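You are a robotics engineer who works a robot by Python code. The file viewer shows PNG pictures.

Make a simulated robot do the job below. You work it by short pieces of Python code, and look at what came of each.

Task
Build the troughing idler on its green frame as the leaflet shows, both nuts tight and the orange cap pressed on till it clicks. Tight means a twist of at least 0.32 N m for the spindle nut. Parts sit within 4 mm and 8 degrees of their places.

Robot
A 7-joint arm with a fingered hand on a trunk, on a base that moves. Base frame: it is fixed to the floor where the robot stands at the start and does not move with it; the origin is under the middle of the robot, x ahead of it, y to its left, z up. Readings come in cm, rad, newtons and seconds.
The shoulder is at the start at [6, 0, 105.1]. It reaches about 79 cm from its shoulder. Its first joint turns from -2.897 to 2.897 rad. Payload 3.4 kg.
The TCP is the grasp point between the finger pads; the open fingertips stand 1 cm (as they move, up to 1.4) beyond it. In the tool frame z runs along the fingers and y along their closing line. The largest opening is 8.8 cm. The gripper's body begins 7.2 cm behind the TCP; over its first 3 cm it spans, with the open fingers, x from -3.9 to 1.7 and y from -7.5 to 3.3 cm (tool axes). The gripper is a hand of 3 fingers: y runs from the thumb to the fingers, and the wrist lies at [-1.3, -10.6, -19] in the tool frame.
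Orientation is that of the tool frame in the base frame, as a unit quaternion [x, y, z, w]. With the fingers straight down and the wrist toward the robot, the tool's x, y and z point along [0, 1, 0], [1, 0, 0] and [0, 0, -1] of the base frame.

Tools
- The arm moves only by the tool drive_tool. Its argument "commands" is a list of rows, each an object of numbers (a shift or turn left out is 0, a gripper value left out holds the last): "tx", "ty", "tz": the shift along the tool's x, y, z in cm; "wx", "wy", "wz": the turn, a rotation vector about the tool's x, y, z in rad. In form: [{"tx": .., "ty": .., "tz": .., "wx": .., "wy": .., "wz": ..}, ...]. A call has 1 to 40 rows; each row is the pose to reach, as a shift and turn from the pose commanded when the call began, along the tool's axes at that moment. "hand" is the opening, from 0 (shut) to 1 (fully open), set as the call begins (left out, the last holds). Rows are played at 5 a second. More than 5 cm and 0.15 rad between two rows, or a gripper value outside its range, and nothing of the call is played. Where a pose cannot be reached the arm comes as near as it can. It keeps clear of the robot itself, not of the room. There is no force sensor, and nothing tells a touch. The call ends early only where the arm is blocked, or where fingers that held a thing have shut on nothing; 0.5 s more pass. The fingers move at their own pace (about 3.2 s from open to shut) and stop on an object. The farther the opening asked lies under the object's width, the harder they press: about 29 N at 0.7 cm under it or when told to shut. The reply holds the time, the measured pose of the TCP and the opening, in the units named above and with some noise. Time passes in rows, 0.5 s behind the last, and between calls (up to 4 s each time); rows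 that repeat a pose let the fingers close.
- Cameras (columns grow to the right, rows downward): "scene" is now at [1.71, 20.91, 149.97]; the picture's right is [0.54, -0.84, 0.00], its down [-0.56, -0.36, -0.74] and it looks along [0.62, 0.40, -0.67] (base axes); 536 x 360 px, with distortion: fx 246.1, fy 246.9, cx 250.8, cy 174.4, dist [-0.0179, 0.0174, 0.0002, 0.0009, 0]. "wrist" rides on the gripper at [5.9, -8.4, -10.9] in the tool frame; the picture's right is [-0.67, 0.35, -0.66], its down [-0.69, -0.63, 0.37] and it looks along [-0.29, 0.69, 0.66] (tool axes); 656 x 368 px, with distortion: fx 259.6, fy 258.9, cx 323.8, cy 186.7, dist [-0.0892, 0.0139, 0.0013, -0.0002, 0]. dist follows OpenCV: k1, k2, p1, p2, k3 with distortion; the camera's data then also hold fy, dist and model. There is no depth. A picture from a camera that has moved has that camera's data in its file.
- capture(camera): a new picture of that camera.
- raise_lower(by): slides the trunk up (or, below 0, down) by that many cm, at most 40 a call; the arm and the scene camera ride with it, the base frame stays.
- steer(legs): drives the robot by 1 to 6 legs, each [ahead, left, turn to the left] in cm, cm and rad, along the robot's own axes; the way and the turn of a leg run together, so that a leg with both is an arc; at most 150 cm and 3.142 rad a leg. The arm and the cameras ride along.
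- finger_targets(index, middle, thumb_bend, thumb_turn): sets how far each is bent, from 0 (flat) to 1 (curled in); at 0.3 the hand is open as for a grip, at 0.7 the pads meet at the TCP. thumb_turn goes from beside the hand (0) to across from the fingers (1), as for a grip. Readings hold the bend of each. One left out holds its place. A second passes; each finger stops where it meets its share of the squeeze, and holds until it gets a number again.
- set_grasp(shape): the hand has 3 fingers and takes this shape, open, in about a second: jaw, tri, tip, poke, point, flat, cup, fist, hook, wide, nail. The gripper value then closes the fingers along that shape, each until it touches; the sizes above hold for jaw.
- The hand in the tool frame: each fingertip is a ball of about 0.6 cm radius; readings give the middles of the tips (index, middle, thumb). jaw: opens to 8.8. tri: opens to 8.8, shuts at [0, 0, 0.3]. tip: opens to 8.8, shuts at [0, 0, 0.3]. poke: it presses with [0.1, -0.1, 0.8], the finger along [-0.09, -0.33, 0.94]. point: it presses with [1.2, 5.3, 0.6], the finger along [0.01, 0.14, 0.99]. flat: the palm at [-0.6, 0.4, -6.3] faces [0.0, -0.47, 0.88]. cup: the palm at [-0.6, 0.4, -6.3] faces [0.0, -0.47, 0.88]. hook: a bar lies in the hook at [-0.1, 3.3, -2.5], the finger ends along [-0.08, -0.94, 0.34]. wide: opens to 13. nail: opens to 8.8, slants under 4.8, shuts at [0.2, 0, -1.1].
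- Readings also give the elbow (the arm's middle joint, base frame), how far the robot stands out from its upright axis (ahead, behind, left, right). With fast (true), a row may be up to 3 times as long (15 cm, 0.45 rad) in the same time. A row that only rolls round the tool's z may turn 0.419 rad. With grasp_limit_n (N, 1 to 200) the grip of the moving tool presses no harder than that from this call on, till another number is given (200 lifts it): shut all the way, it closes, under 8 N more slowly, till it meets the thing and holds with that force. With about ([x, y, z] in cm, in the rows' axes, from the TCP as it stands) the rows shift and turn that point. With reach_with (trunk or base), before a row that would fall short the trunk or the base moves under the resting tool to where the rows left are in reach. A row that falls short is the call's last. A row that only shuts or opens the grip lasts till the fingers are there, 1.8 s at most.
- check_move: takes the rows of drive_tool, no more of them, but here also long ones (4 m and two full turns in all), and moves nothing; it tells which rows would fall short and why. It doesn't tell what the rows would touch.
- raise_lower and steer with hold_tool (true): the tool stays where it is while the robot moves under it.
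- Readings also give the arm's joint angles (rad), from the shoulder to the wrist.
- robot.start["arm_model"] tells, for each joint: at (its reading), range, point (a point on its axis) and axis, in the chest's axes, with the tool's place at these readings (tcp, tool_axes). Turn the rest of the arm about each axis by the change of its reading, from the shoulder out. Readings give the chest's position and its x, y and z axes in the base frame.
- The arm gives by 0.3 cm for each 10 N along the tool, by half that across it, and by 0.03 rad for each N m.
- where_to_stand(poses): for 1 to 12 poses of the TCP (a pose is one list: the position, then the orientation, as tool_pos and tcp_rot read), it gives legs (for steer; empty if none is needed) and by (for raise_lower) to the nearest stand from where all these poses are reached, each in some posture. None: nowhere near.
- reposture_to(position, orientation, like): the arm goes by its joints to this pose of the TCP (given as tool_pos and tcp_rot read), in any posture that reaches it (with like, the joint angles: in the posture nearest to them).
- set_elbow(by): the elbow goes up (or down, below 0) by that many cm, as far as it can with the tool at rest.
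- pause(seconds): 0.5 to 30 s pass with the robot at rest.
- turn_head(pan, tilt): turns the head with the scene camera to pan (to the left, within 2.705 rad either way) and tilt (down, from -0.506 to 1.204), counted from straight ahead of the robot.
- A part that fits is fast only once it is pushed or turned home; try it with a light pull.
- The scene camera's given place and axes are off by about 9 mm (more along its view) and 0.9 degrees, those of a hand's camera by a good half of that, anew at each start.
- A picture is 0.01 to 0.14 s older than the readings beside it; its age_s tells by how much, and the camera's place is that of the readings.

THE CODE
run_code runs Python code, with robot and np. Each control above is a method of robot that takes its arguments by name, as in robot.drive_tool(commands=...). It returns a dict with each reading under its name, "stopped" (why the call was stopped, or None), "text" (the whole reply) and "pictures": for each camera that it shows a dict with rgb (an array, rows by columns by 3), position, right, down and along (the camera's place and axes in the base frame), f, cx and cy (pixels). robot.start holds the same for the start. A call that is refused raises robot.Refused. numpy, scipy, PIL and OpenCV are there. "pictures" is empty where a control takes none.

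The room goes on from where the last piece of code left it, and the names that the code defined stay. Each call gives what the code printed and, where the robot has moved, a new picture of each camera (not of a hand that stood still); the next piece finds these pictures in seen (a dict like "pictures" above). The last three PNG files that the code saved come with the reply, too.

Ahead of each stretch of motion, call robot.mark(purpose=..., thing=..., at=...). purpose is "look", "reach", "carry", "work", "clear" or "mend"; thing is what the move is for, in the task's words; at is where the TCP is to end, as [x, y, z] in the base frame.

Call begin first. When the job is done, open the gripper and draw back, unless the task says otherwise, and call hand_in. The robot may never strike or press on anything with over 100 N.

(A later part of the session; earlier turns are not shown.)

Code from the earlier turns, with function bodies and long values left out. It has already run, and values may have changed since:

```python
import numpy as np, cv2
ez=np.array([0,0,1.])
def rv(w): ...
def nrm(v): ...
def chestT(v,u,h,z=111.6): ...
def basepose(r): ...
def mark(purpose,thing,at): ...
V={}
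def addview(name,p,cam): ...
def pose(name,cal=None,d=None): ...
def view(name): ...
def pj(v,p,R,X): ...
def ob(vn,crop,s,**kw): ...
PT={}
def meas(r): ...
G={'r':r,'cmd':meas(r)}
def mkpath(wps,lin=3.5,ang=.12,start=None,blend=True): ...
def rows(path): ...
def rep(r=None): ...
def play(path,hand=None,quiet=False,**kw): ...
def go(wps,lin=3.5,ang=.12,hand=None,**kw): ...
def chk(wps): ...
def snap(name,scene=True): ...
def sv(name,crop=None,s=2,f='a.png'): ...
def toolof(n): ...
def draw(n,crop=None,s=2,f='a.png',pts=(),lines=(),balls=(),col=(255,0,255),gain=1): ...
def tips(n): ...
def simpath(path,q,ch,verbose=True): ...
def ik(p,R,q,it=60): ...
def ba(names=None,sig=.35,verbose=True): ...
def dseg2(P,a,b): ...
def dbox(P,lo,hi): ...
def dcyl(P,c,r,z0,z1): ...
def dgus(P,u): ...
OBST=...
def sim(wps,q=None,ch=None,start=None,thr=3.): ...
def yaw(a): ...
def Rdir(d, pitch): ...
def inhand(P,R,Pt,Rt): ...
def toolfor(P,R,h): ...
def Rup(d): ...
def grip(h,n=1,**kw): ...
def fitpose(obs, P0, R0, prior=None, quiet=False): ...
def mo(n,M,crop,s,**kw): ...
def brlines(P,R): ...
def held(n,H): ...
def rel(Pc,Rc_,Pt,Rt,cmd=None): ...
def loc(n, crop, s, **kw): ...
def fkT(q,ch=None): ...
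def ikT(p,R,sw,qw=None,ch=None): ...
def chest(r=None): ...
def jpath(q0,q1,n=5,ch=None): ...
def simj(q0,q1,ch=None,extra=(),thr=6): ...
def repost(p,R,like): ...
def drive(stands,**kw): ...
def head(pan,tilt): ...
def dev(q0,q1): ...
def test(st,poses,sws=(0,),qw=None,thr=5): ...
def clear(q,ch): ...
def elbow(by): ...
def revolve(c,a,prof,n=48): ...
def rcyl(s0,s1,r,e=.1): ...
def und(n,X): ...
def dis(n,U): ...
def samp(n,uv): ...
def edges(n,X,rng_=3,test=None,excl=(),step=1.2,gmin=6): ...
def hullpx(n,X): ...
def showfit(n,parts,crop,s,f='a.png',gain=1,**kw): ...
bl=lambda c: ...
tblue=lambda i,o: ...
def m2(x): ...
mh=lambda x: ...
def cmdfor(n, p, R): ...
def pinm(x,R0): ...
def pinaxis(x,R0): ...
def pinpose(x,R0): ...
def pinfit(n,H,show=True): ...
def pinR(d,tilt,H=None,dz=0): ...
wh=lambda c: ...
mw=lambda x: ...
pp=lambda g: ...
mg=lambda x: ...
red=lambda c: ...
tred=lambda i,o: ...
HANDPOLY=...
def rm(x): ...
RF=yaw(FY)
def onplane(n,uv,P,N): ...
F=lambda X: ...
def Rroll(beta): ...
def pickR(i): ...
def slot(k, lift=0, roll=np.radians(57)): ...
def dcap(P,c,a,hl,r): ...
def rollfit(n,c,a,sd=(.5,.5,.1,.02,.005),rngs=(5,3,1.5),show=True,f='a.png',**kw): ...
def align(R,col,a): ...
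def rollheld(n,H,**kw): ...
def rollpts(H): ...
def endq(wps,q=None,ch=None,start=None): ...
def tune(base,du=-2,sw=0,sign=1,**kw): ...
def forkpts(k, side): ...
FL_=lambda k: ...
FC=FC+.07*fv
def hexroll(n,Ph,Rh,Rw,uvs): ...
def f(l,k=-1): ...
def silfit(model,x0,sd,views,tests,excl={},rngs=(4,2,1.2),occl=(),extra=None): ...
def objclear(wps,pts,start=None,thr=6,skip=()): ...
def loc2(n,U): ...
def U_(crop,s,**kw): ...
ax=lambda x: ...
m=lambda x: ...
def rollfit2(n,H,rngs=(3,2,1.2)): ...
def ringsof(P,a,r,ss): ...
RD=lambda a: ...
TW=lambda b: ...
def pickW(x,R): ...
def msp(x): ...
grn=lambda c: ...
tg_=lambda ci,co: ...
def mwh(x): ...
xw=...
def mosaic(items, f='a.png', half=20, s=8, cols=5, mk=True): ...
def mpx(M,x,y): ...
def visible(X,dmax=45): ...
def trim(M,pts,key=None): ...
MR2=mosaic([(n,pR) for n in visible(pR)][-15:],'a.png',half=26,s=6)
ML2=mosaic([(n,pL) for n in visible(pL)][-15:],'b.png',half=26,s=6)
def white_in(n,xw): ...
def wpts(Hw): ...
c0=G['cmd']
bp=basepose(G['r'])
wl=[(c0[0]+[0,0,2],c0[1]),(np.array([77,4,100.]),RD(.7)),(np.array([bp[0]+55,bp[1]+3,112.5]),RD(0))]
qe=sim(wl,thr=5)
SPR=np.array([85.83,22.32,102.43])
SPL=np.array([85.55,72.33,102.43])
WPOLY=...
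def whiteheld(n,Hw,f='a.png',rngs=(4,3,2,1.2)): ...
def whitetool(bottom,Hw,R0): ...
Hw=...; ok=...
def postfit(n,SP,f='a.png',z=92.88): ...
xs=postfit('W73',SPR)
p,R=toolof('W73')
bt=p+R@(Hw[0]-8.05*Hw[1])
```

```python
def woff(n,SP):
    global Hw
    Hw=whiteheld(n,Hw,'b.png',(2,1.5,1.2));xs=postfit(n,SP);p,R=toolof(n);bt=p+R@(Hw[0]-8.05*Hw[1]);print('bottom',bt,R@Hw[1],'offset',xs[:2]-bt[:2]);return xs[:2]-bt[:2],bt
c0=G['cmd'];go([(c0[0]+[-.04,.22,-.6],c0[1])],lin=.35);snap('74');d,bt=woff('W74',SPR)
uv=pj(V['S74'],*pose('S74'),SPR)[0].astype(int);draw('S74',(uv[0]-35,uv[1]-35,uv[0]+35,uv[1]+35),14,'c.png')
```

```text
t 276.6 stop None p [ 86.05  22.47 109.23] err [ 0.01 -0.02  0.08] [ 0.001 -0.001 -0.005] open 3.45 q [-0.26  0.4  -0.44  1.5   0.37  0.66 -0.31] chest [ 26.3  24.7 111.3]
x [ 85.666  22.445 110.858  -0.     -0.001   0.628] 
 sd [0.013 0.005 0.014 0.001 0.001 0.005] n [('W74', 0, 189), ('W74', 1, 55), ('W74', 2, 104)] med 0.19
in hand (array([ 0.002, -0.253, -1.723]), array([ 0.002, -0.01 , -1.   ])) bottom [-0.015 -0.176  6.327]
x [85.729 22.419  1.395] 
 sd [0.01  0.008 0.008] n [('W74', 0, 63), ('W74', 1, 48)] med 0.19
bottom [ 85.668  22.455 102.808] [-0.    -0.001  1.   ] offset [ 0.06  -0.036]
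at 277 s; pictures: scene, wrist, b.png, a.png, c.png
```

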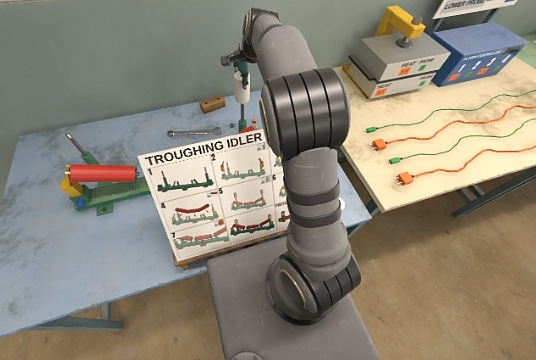

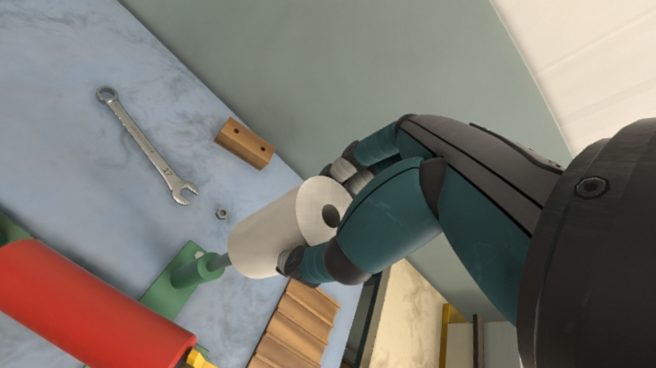

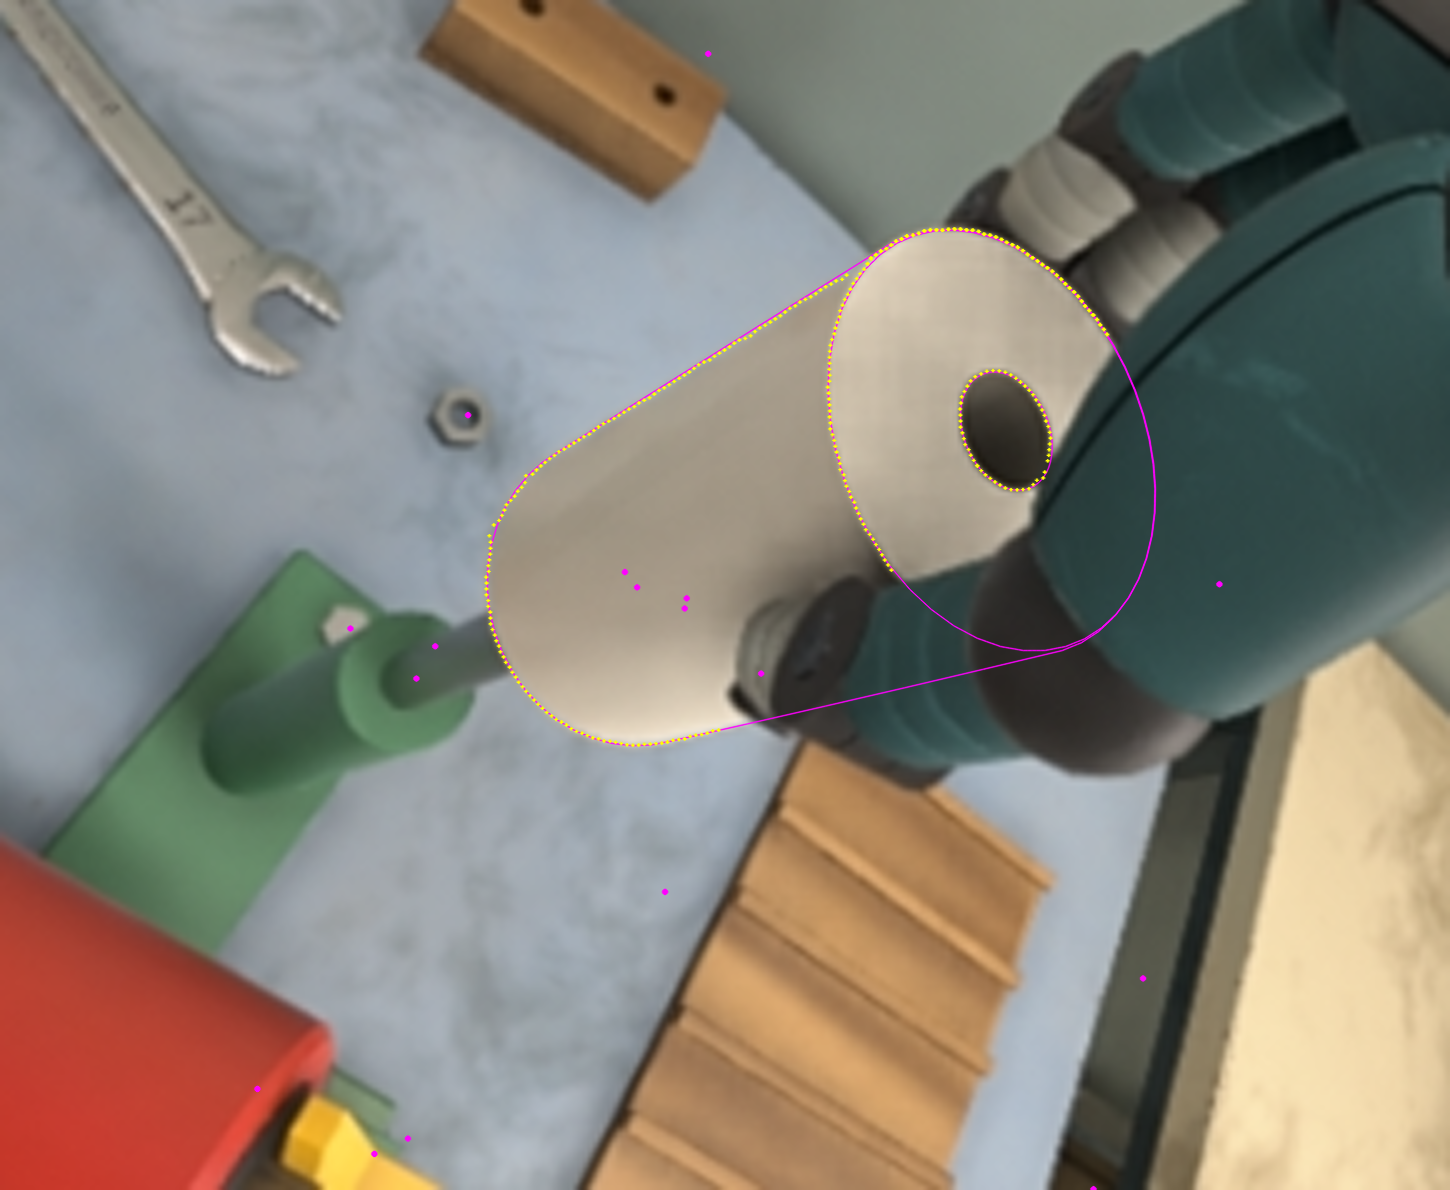

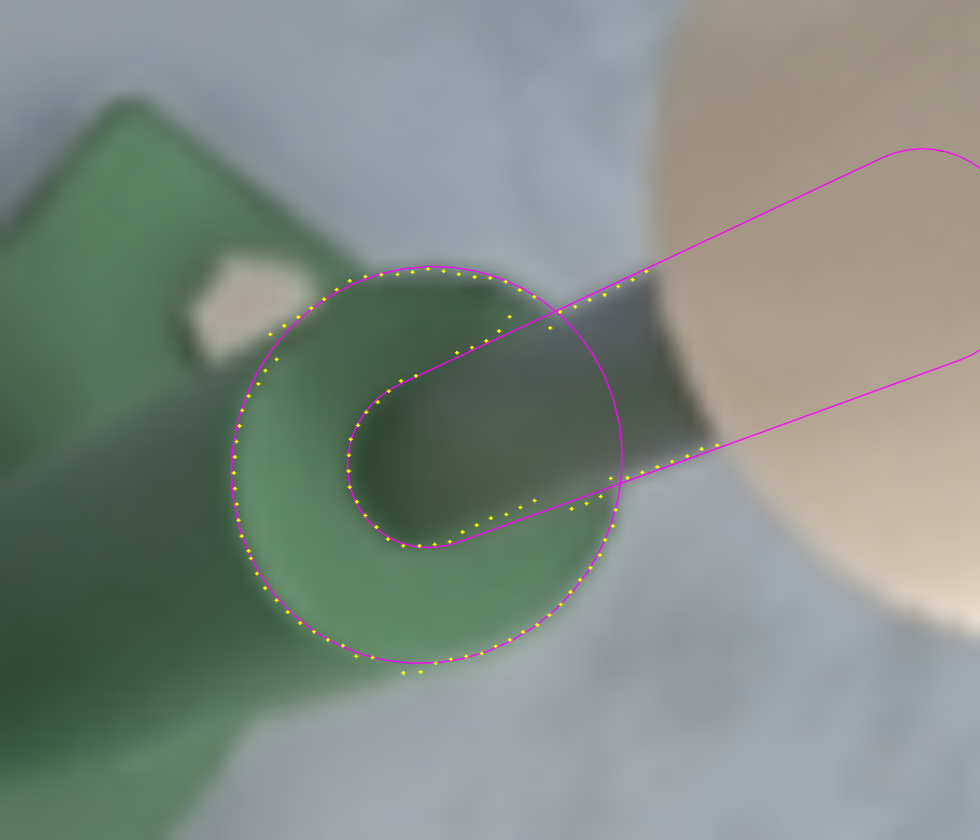

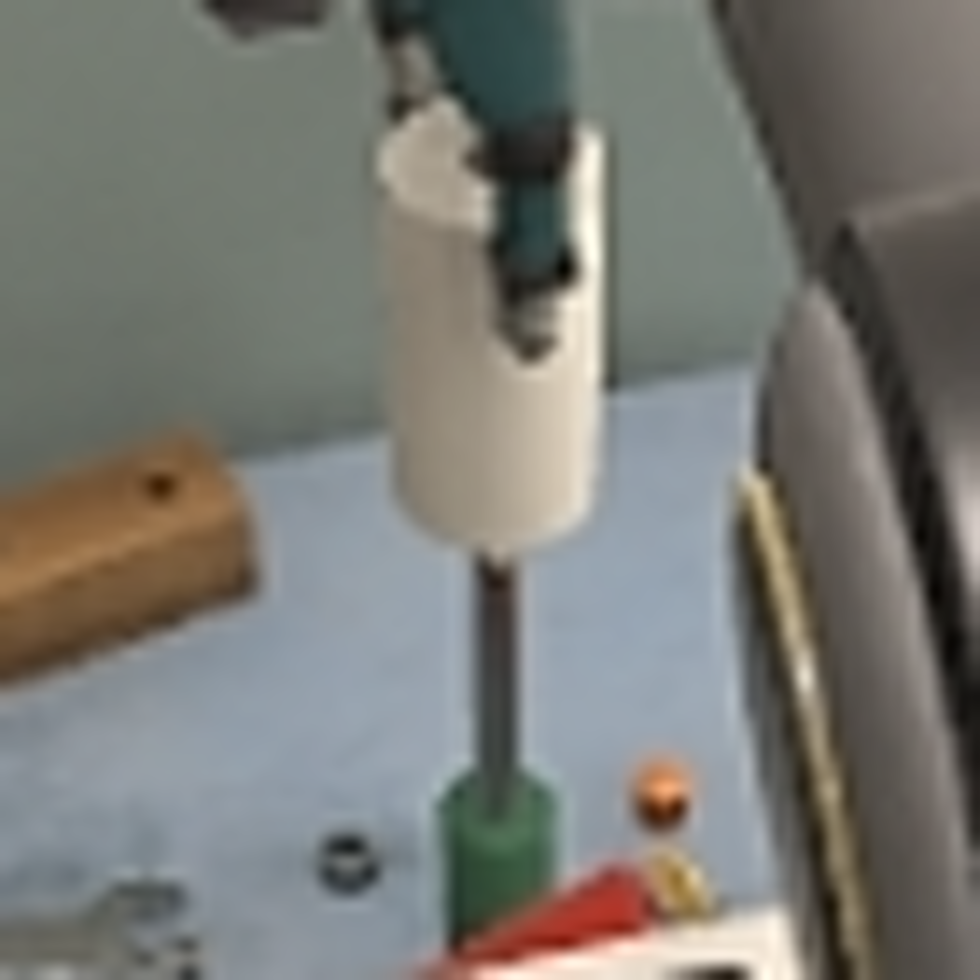

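```python
H0=Hw;c0=G['cmd'];go([(c0[0]+[.06,-.04,-.85],c0[1])],lin=.3);snap('75',False);d,bt=woff('W75',SPR)
def calm(): return np.abs(Hw[0]-H0[0]).max()<.1 and np.abs(Hw[1]-H0[1]).max()<.025 and bt[2]+6.32-G['cmd'][0][2]<.2
if calm():
    c0=G['cmd'];go([(c0[0]+np.r_[.6*d,-1.45],c0[1])],lin=.35);snap('76',False);Hw=whiteheld('W76',Hw,'b.png');p,R=toolof('W76');bt=p+R@(Hw[0]-8.05*Hw[1]);print(bt,calm())
```

```text
t 277.8 stop None p [ 86.09  22.46 108.29] err [-0.01  0.02 -0.01] [ 0.001 -0.001 -0.005] open 3.45 q [-0.25  0.42 -0.43  1.52  0.38  0.63 -0.32] chest [ 26.3  24.7 111.3]
x [ 85.941  22.273 110.023  -0.002  -0.002   0.628] 
 sd [0.012 0.005 0.013 0.001 0.001 0.005] n [('W75', 0, 191), ('W75', 1, 53), ('W75', 2, 106)] med 0.18
in hand (array([ 0.011, -0.262, -1.728]), array([ 0.001, -0.011, -1.   ])) bottom [ 0.005 -0.177  6.321]
x [85.989 22.218  1.402] 
 sd [0.009 0.008 0.008] n [('W75', 0, 61), ('W75', 1, 41)] med 0.18
bottom [ 85.961  22.293 101.973] [-0.002 -0.002  1.   ] offset [ 0.029 -0.075]
t 279.6 stop None p [ 85.92  22.43 106.79] err [-0.19  0.03 -0.06] [ 0.001 -0.001 -0.005] open 3.45 q [-0.24  0.43 -0.41  1.54  0.4   0.59 -0.34] chest [ 26.3  24.7 111.3]
x [ 85.898  22.268 108.571   0.005  -0.008   0.628] 
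 sd [0.011 0.005 0.012 0.001 0.001 0.005] n [('W76', 0, 191), ('W76', 1, 51), ('W76', 2, 104)] med 0.19
in hand (array([ 0.001, -0.224, -1.701]), array([-0.003, -0.005, -1.   ])) bottom [ 0.028 -0.186  6.349]
[ 85.86   22.328 100.521] True
at 280 s; pictures: scene, wrist, a.png, b.png
```

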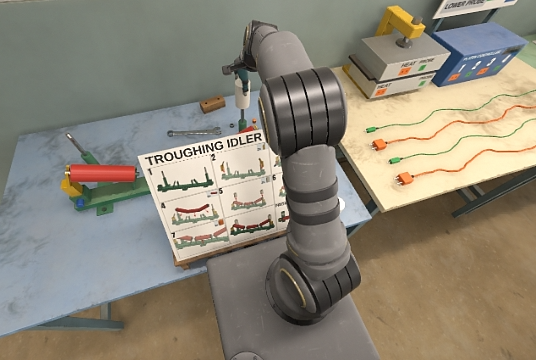

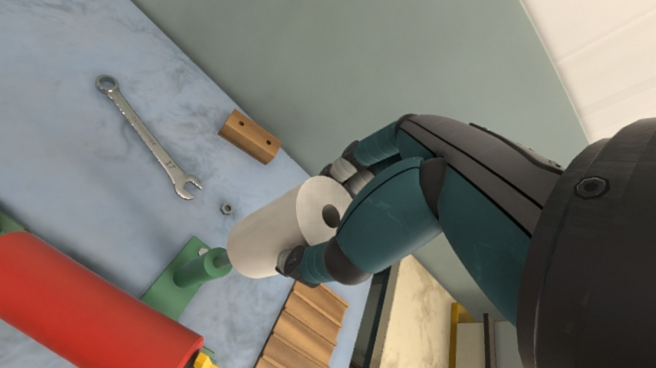

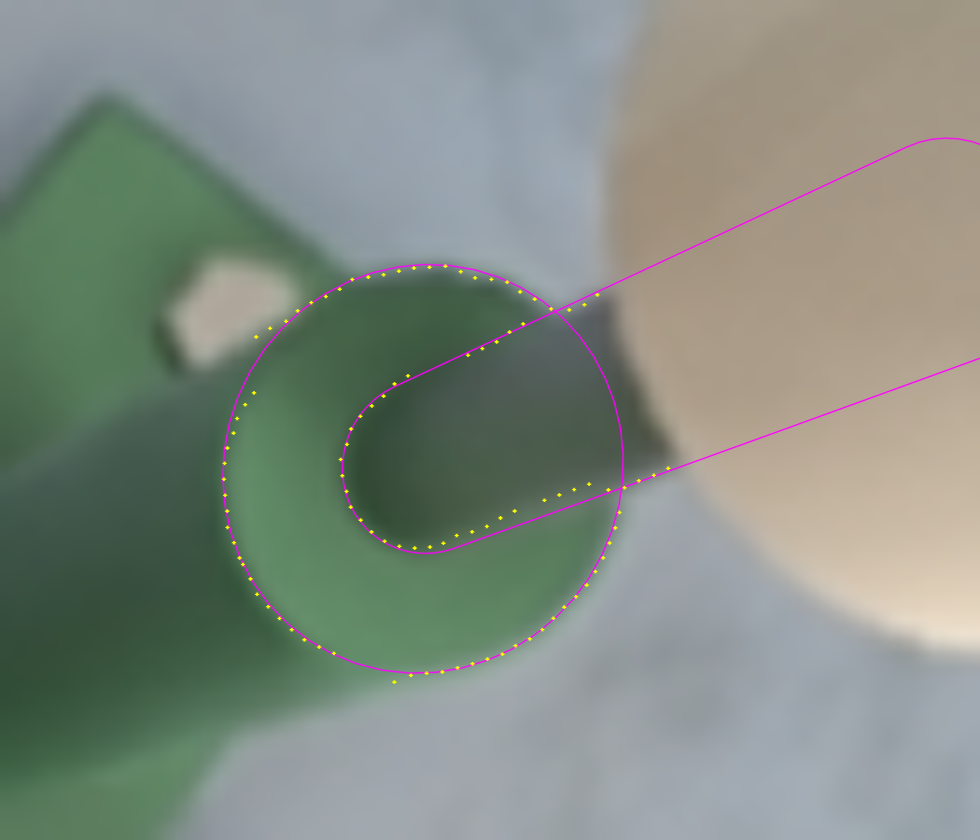

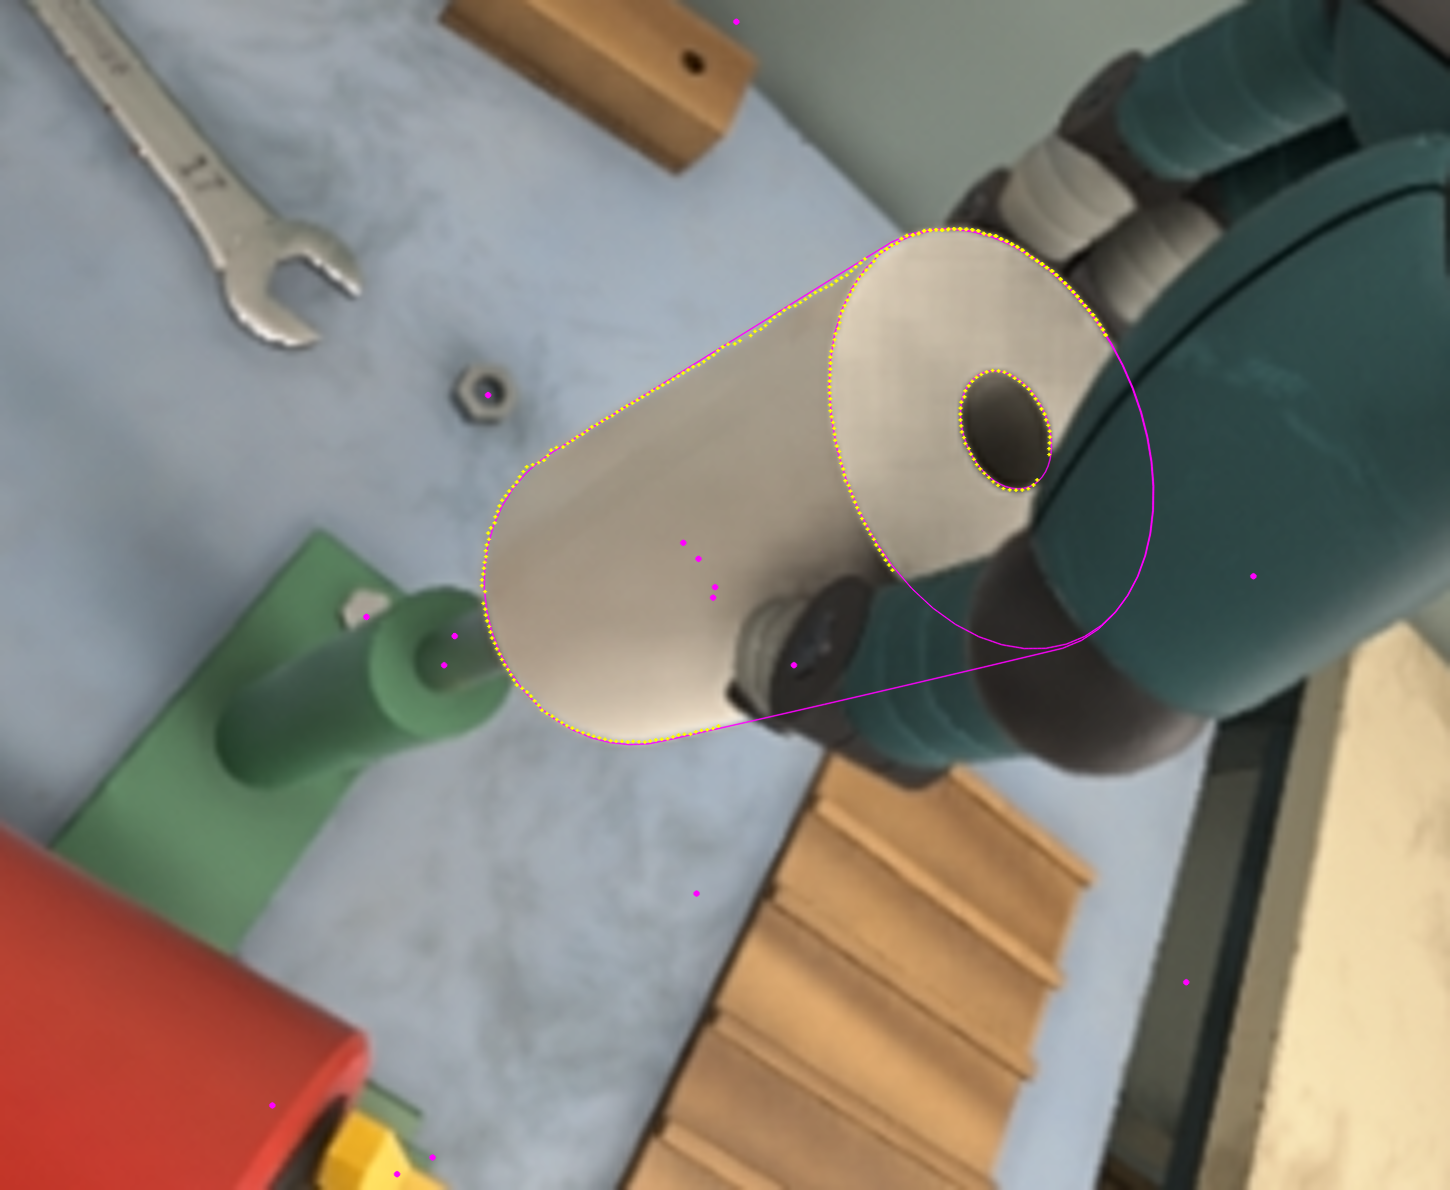

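```python
c0=G['cmd'];w=[(np.r_[c0[0][:2],z],c0[1]) for z in(99.15,)];sim(w,thr=5)
go(w,lin=.8);snap('77');Hw=whiteheld('W77',Hw,'b.png');p,R=toolof('W77');bt=p+R@(Hw[0]-8.05*Hw[1]);print(bt,calm())
uv=pj(V['S77'],*pose('S77'),SPR)[0].astype(int);draw('S77',(uv[0]-35,uv[1]-25,uv[0]+35,uv[1]+45),14,'c.png')
```

```text
0 [86.1 22.4 99.2] [-0.16  0.53 -0.31  1.64  0.51  0.39 -0.47] sw -0.15 dq 0.03  {'spR': (0.5, 'ttip'), 'wingR': (4.4, 'ttip'), 'brR': (4.9, 'ttip')}
t 282.2 stop None p [86.12 22.3  99.34] err [ 0.01 -0.1   0.19] [ 0.001 -0.001 -0.005] open 3.44 q [-0.15  0.52 -0.3   1.65  0.5   0.39 -0.46] chest [ 26.3  24.7 111.3]
x [ 85.839  22.471 101.126  -0.007   0.004   0.657] 
 sd [0.013 0.005 0.014 0.001 0.001 0.005] n [('W77', 0, 195), ('W77', 1, 49), ('W77', 2, 107)] med 0.16
in hand (array([ 0.115, -0.31 , -1.759]), array([ 0.008, -0.015, -1.   ])) bottom [ 0.05  -0.188  6.29 ]
[85.894 22.442 93.076] False
at 282 s; pictures: scene, wrist, b.png, c.png
```

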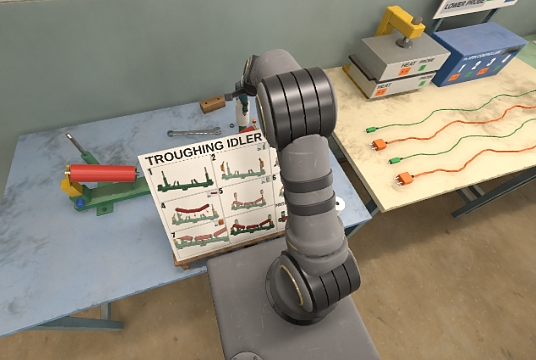

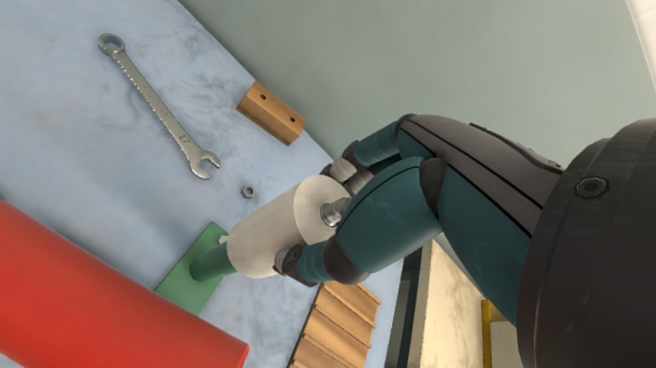

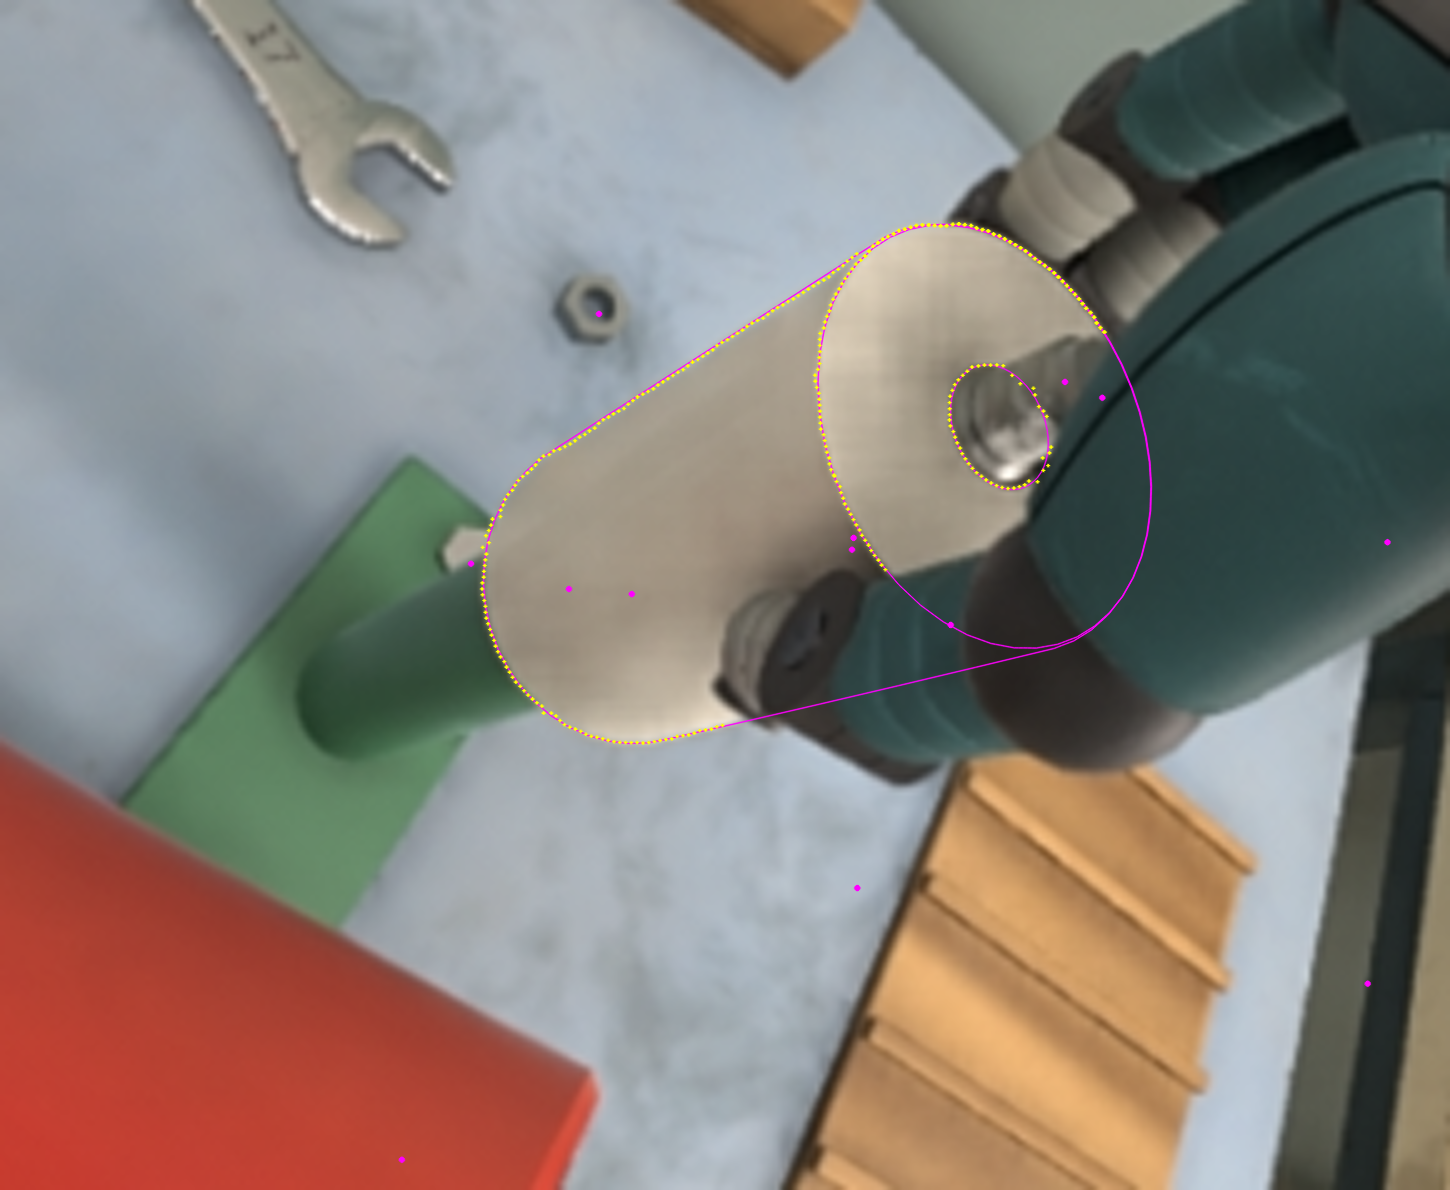

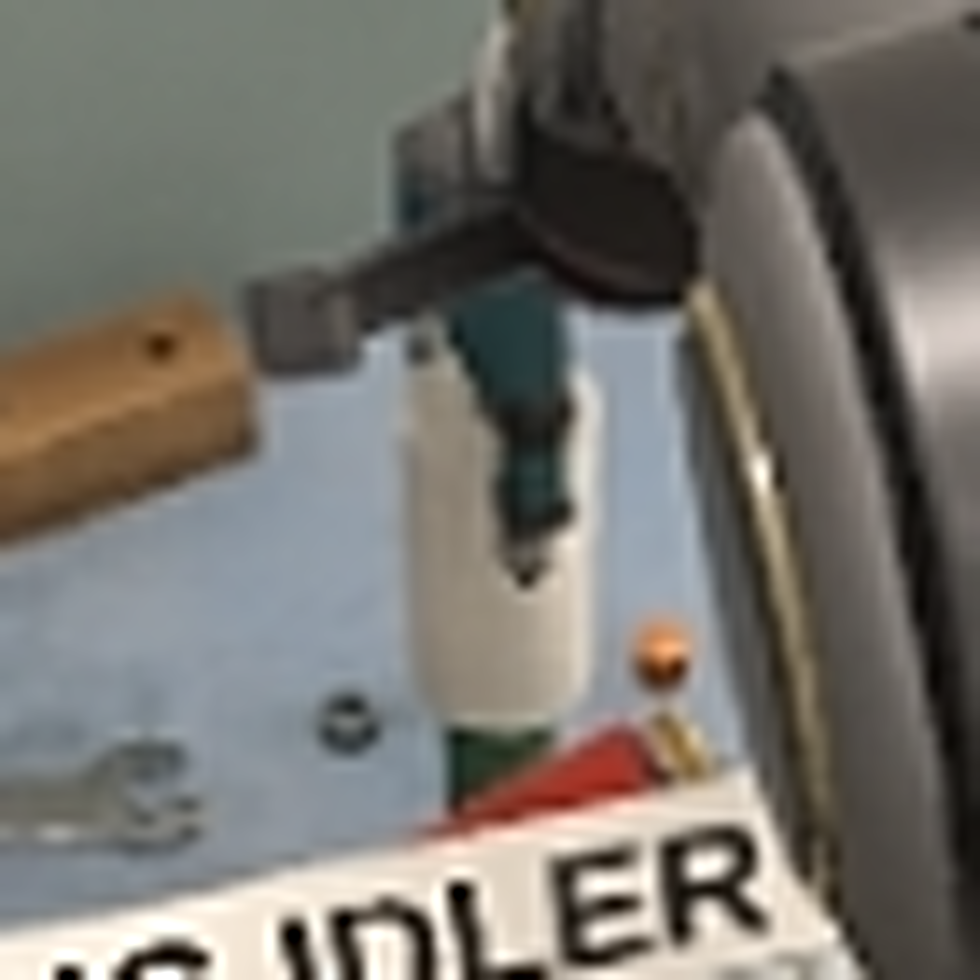

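```python
OBST['spR']=lambda P:np.minimum(np.minimum(dcyl(P,SPR[:2],1.4,80,93),dcyl(P,SPR[:2],2.25,92.9,101)),dcyl(P,SPR[:2],.5,80,102.45))
c0=G['cmd'];bp=basepose(G['r'])
wu=[(c0[0]+[0,0,5],c0[1]),(np.array([bp[0]+55,bp[1]-.5,112.]),RD(0))]
qe=sim(wu,thr=5)
for st in[(20,22,0),(19,15,0),(18,8,0),(17,-1,0),(12,-1,0),(8,-1,0),(2,0,0)]:
    ch=chestT(*st);print(st,{k:(round(float(d),1),m) for k,(d,m) in clear(qe,ch).items() if d<8})
W1=np.array([50.75,3.03,86.3])
for st in[(4,0,0),(0,0,0)]:
  for a_ in(0,.15,.3):
    ch=chestT(*st);print(st,a_)
    w=[(W1+[0,0,5],RD(a_)),(W1,RD(a_)),(W1+[0,0,3],RD(a_)),(np.array([st[0]+55,st[1]-.5,112.]),RD(0))]
    sim(w,q=qe,ch=ch,start=fkT(qe,ch),thr=5)
```

```text
0 [ 86.1  22.4 104.2] [-0.21  0.46 -0.38  1.59  0.43  0.52 -0.38] sw -0.17 dq 0.03  {'spR': (-0.7, 'ttip'), 'wingR': (4.7, 'ttip')}
1 [ 81.3  24.2 112. ] [-0.38  0.18 -0.48  1.69  0.2   0.65 -0.18] sw -0.09 dq 0.04  {'spR': (1.7, 'ftip')}
(20, 22, 0) {'board': (7.4, 'thumb2')}
(19, 15, 0) {'board': (6.6, 'thumb')}
(18, 8, 0) {'board': (5.8, 'thumb')}
(17, -1, 0) {}
(12, -1, 0) {}
(8, -1, 0) {}
(2, 0, 0) {}
(4, 0, 0) 0
0 [50.8  3.  91.3] [-0.01  0.32  0.06  2.29  0.42 -0.12 -0.38] sw 0.02 dq 0.10  {'board': (4.5, 'knuck'), 'w1': (2.2, 'ttip')}
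1 [50.8  3.  86.3] [ 0.1   0.5   0.16  2.26  0.33 -0.28 -0.33] sw 0.08 dq 0.05  {'board': (4.3, 'knuck'), 'w1': (-0.7, 'ftip'), 'riser': (4.3, 'ftip')}
2 [50.8  3.  89.3] [ 0.06  0.39  0.12  2.28  0.38 -0.19 -0.36] sw 0.05 dq 0.06  {'board': (4.3, 'knuck'), 'riser': (4.3, 'ftip'), 'w1': (-0.7, 'ftip')}
3 [ 59.   -0.5 112. ] [-0.45  0.19 -0.55  1.7   0.23  0.64 -0.2 ] sw -0.11 dq 0.10  {'board': (4.4, 'knuck'), 'w1': (0.9, 'ttip')}
(4, 0, 0) 0.15
0 [50.8  3.  91.3] [ 0.67  0.42  0.71  2.28  0.85 -0.16 -1.13] sw 0.27 dq 0.28  {'board': (4.0, 'prox'), 'w1': (2.2, 'ttip')}
1 [50.8  3.  86.3] [ 0.73  0.67  0.76  2.25  0.67 -0.35 -1.1 ] sw 0.45 dq 0.07  {'board': (4.0, 'knuck'), 'w1': (-0.7, 'ftip'), 'riser': (4.0, 'pip')}
2 [50.8  3.  89.3] [ 0.71  0.52  0.75  2.27  0.78 -0.25 -1.12] sw 0.35 dq 0.08  {'board': (4.0, 'knuck'), 'riser': (4.0, 'ftip'), 'w1': (-0.7, 'ftip')}
3 [ 59.   -0.5 112. ] [-0.6   0.21 -0.72  1.7   0.3   0.65 -0.25] sw -0.16 dq 0.32  {'board': (4.2, 'knuck'), 'riser': (4.9, 'ftip'), 'w1': (0.9, 'ttip')}
(4, 0, 0) 0.3
0 [50.8  3.  91.3] [ 0.19  0.34  0.16  2.26  1.95  0.17 -2.27] sw 0.05 dq 0.31  {'board': (3.6, 'prox'), 'w1': (2.2, 'ttip')}
1 [50.8  3.  86.3] [-0.02  0.51 -0.07  2.23  2.35  0.32 -2.62] sw -0.03 dq 0.12  {'board': (3.6, 'prox'), 'riser': (3.5, 'pip'), 'w1': (-0.7, 'ftip')}
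2 [50.8  3.  89.3] [ 0.08  0.41  0.04  2.25  2.17  0.23 -2.47] sw 0.02 dq 0.10  {'board': (3.7, 'prox'), 'riser': (3.7, 'ftip'), 'w1': (-0.7, 'ftip')}
3 [ 59.   -0.5 112. ] [-0.38  0.18 -0.47  1.7   0.2   0.64 -0.18] sw -0.09 dq 0.46  {'board': (3.8, 'prox'), 'riser': (4.7, 'ftip'), 'w1': (0.9, 'ttip')}
(0, 0, 0) 0
0 [50.8  3.  91.3] [-0.08  0.42 -0.03  2.12  0.48 -0.05 -0.43] sw -0.01 dq 0.07  {'board': (4.5, 'knuck'), 'w1': (2.2, 'ttip')}
1 [50.8  3.  86.3] [ 0.06  0.58  0.12  2.1   0.4  -0.2  -0.4 ] sw 0.07 dq 0.05  {'board': (4.3, 'knuck'), 'w1': (-0.7, 'ftip'), 'riser': (4.3, 'ftip')}
2 [50.8  3.  89.3] [-0.01  0.48  0.05  2.11  0.46 -0.11 -0.43] sw 0.02 dq 0.05  {'board': (4.3, 'knuck'), 'riser': (4.3, 'ftip'), 'w1': (-0.7, 'ftip')}
3 [ 55.   -0.5 112. ] [-0.44  0.19 -0.54  1.7   0.22  0.64 -0.2 ] sw -0.11 dq 0.07  {'board': (4.4, 'knuck'), 'w1': (1.0, 'ttip')}
(0, 0, 0) 0.15
0 [50.8  3.  91.3] [ 0.32  0.45  0.36  2.11  0.8  -0.05 -1.01] sw 0.15 dq 0.14  {'board': (4.0, 'prox'), 'w1': (2.2, 'ttip')}
1 [50.8  3.  86.3] [ 0.49  0.67  0.53  2.09  0.66 -0.22 -1.  ] sw 0.32 dq 0.06  {'board': (4.0, 'knuck'), 'w1': (-0.7, 'ftip'), 'riser': (4.0, 'pip')}
2 [50.8  3.  89.3] [ 0.42  0.54  0.46  2.1   0.75 -0.13 -1.02] sw 0.23 dq 0.06  {'board': (4.0, 'knuck'), 'riser': (4.0, 'ftip'), 'w1': (-0.7, 'ftip')}
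3 [ 55.   -0.5 112. ] [-0.54  0.2  -0.66  1.7   0.27  0.65 -0.23] sw -0.14 dq 0.17  {'board': (4.2, 'knuck'), 'riser': (4.9, 'ftip'), 'w1': (1.0, 'ttip')}
(0, 0, 0) 0.3
0 [50.8  3.  91.3] [ 0.46  0.49  0.46  2.08  1.24  0.03 -1.64] sw 0.21 dq 0.17  {'board': (3.6, 'prox'), 'w1': (2.2, 'ttip')}
1 [50.8  3.  86.3] [ 0.78  0.82  0.82  2.06  0.99 -0.24 -1.65] sw 0.57 dq 0.14  {'board': (3.6, 'prox'), 'riser': (3.5, 'pip'), 'w1': (-0.7, 'ftip')}
2 [50.8  3.  89.3] [ 0.69  0.64  0.72  2.08  1.18 -0.12 -1.72] sw 0.41 dq 0.11  {'board': (3.7, 'prox'), 'riser': (3.7, 'ftip'), 'w1': (-0.7, 'ftip')}
3 [ 55.   -0.5 112. ] [-0.53  0.2  -0.64  1.7   0.26  0.64 -0.22] sw -0.13 dq 0.34  {'board': (3.8, 'prox'), 'riser': (4.7, 'ftip'), 'w1': (1.0, 'ttip')}
at 282 s; pictures: none, as the robot has not moved
```

```python
mark('clear','first white roller',wu[0][0])
grip(.72)
ok=go(wu,lin=2.0,ang=.09);snap('78')
mark('reach','second white roller',W1)
ok=ok and drive([(20,23,0),(18,-1,0),(4,0,0)])
head(-.2,1.0);snap('79')
draw('W78',(130,130,420,368),5,'a.png',pts=[SPR])
x=silfit(mw,[50.75,3.03,88.1,2.25],(.5,.5,.05,.02),['S79'],[None],{})
uv=pj(V['S79'],*pose('S79'),W1)[0].astype(int);showfit('S79',mw(x),(uv[0]-35,uv[1]-35,uv[0]+35,uv[1]+35),12,'c.png')
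for a_ in(0,-.1):
    w=[(W1+[0,0,5],RD(a_)),(W1,RD(a_))];sim(w,thr=5)
```

```text
t 283.6 stop None p [85.93 22.43 99.27] err [-0.18  0.03  0.12] [ 0.001 -0.001 -0.005] open 6.43 q [-0.15  0.52 -0.3   1.65  0.5   0.39 -0.46] chest [ 26.3  24.7 111.3]
t 285.9 stop None p [ 81.13  23.93 111.99] err [-0.12 -0.29 -0.01] [ 0.002  0.001 -0.006] open 6.44 q [-0.36  0.18 -0.46  1.69  0.2   0.65 -0.18] chest [ 26.2  24.7 111.3]
base [ 3.348 -0.386 -0.004]
t 289.5 stop None p [ 58.37  -1.42 112.21] err [0. 0. 0.] [0. 0. 0.] open 6.44 q [-0.36  0.18 -0.46  1.69  0.2   0.65 -0.18] chest [  3.3  -0.4 111.3]
x [50.68   3.087 88.103  2.255] 
 sd [0.06  0.037 0.048 0.017] n [('S79', 0, 54)] med 0.07
0 [50.8  3.  91.3] [-0.1   0.32 -0.03  2.26  0.39 -0.1  -0.32] sw -0.01 dq 0.08  {'board': (4.5, 'knuck'), 'w1': (2.2, 'ttip')}
1 [50.8  3.  86.3] [ 0.02  0.5   0.1   2.24  0.3  -0.26 -0.27] sw 0.05 dq 0.05  {'board': (4.3, 'knuck'), 'w1': (-0.7, 'ftip'), 'riser': (4.3, 'ftip')}
0 [50.8  3.  91.3] [-0.51  0.35 -0.42  2.26  0.16 -0.08  0.09] sw -0.14 dq 0.05  {'w1': (2.2, 'ftip'), 'board': (4.6, 'knuck')}
1 [50.8  3.  86.3] [-0.39  0.52 -0.28  2.24  0.13 -0.23  0.15] sw -0.14 dq 0.04  {'board': (4.2, 'thumb'), 'w1': (-0.7, 'ftip'), 'riser': (4.1, 'ttip')}
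at 291 s; pictures: scene, wrist, a.png, c.png
```

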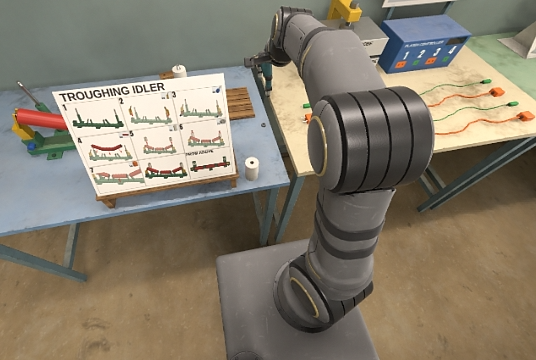

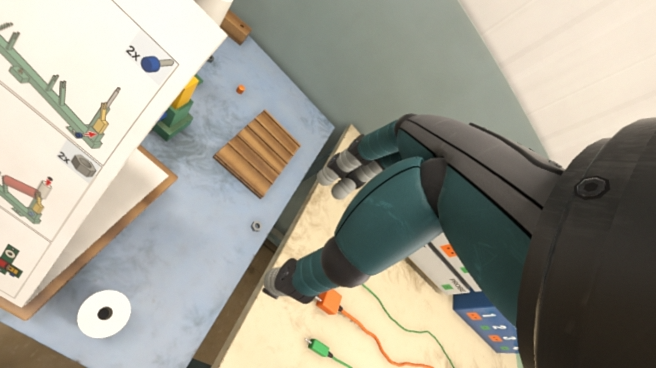

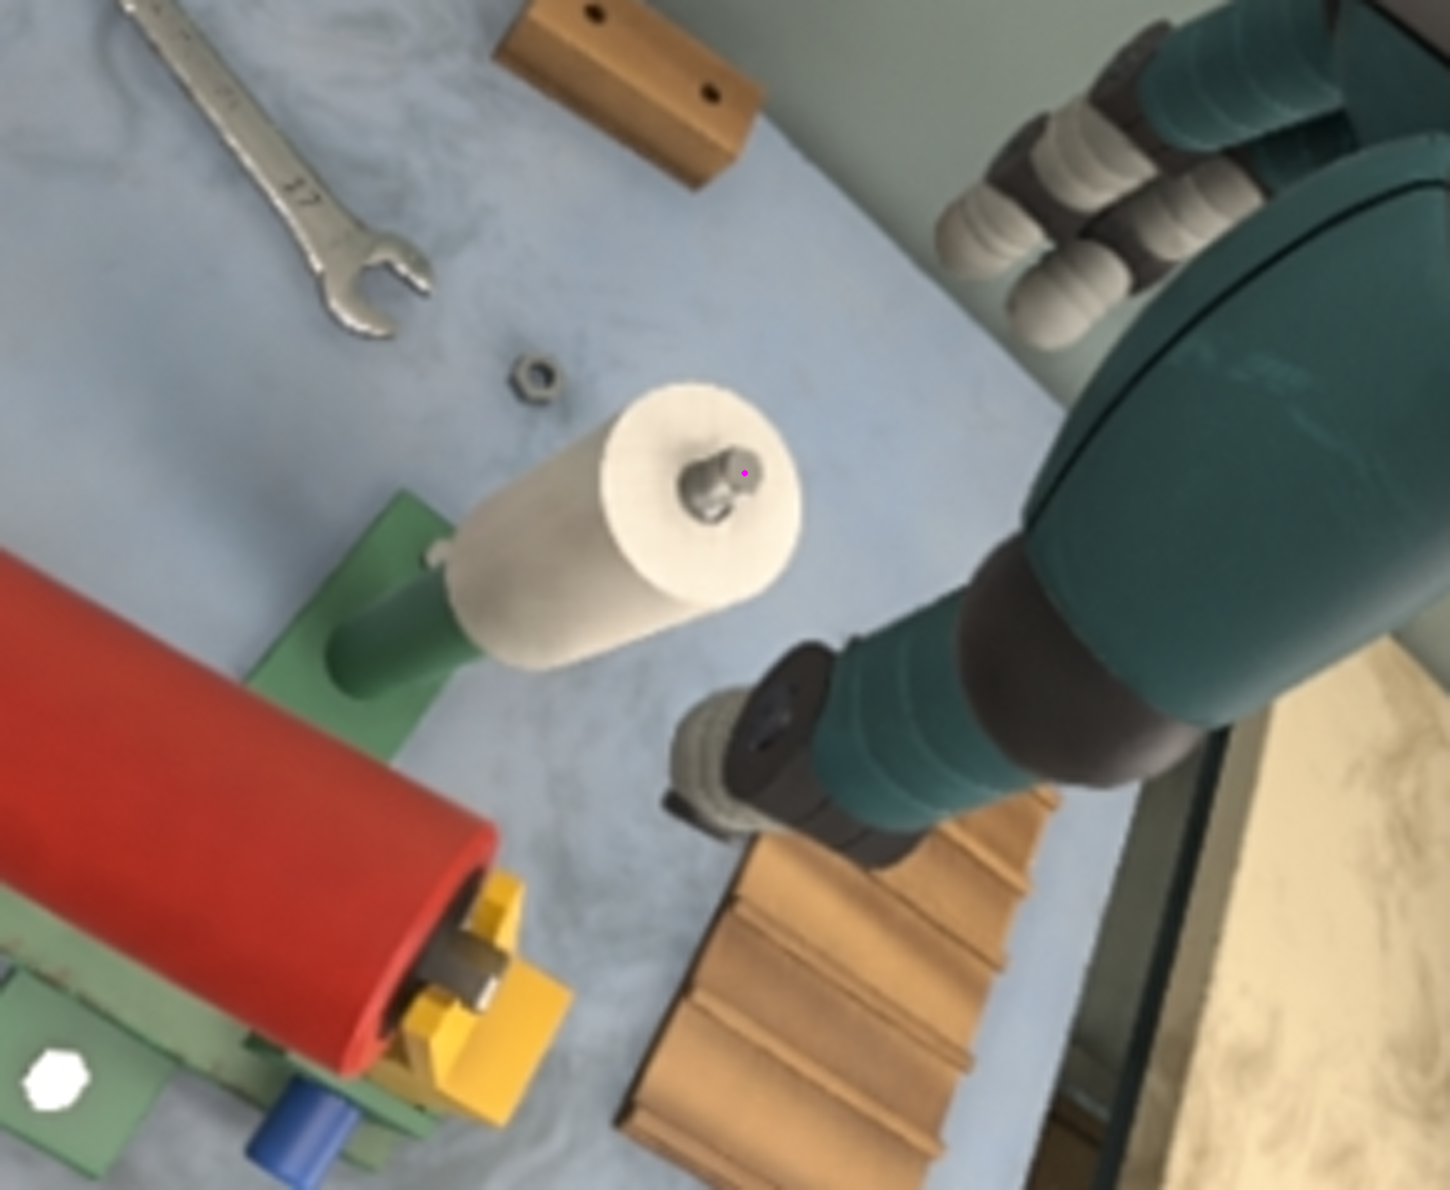

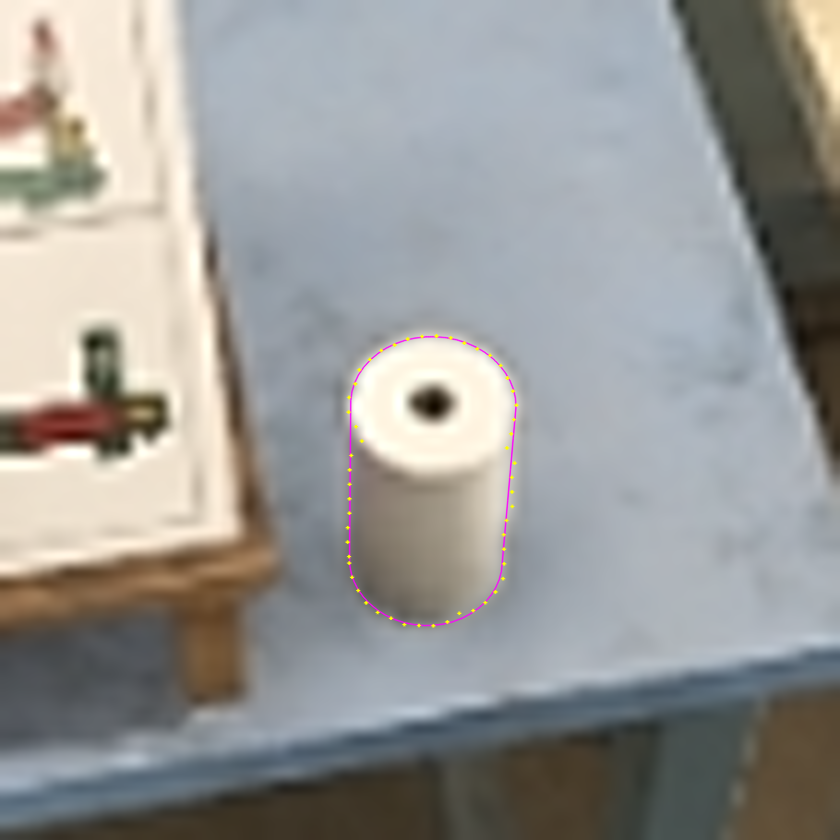

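```python
Rw1=RD(-.05)
ok=go([(W1+[0,0,5],Rw1)],lin=2.2,ang=.08);snap('80',False)
x=silfit(mw,[50.72,3.05,88.1,2.25],(.5,.5,.05,.02),['W80'],[None],{'W80':[HANDPOLY]});showfit('W80',mw(x),(0,0,656,368),2.2,'c.png')
if ok and np.hypot(x[0]-50.72,x[1]-3.05)<.5:
    tg=cmdfor('W80',*pickW(x,Rw1));ok=go([(tg[0]+[0,0,3.3],tg[1]),tg],lin=1.3);snap('81',False)
    x=silfit(mw,x,(.3,.3,.05,.02),['W81'],[None],{'W81':[HANDPOLY]});p,R=toolof('W81');d=R.T@(np.r_[x[:2],88.1]-p);print(d)
    if ok and np.abs(d[:2]+[.15,.15]).max()<.3:
        ok=play([tg]*4,hand=0,grasp_limit_n=14);snap('82',False);Hw=whiteheld('W82',H0)
```

```text
t 293.4 stop None p [50.66  3.06 91.19] err [-0.09  0.03 -0.11] [-0.002 -0.001 -0.002] open 6.44 q [-0.31  0.34 -0.22  2.27  0.28 -0.1  -0.12] chest [  3.4  -0.4 111.3]
x [50.584  3.067 88.128  2.234] 
 sd [0.009 0.007 0.02  0.005] n [('W80', 0, 195)] med 0.10
t 294.9 stop None p [50.65  3.45 86.34] err [-0.09  0.19 -0.11] [-0.002 -0.002 -0.001] open 6.44 q [-0.21  0.51 -0.11  2.24  0.22 -0.25 -0.06] chest [  3.4  -0.4 111.3]
x [50.367  3.155 88.128  2.222] 
 sd [0.008 0.01  0.05  0.007] n [('W81', 0, 137)] med 0.09
[-0.251 -0.197 -1.871]
t 297.3 stop None p [50.64  3.43 86.32] err [-0.09  0.17 -0.13] [-0.002 -0.002 -0.002] open 3.5 q [-0.21  0.51 -0.11  2.24  0.22 -0.25 -0.06] chest [  3.4  -0.4 111.3]
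x [50.326  3.169 88.015 -0.003  0.007  0.624] 
 sd [0.012 0.006 0.013 0.001 0.001 0.006] n [('W82', 0, 189), ('W82', 1, 39), ('W82', 2, 97)] med 0.16
in hand (array([-0.224, -0.234, -1.803]), array([ 0.007, -0.003, -1.   ])) bottom [-0.282 -0.21   6.246]
at 297 s; pictures: scene, wrist, c.png, a.png
```

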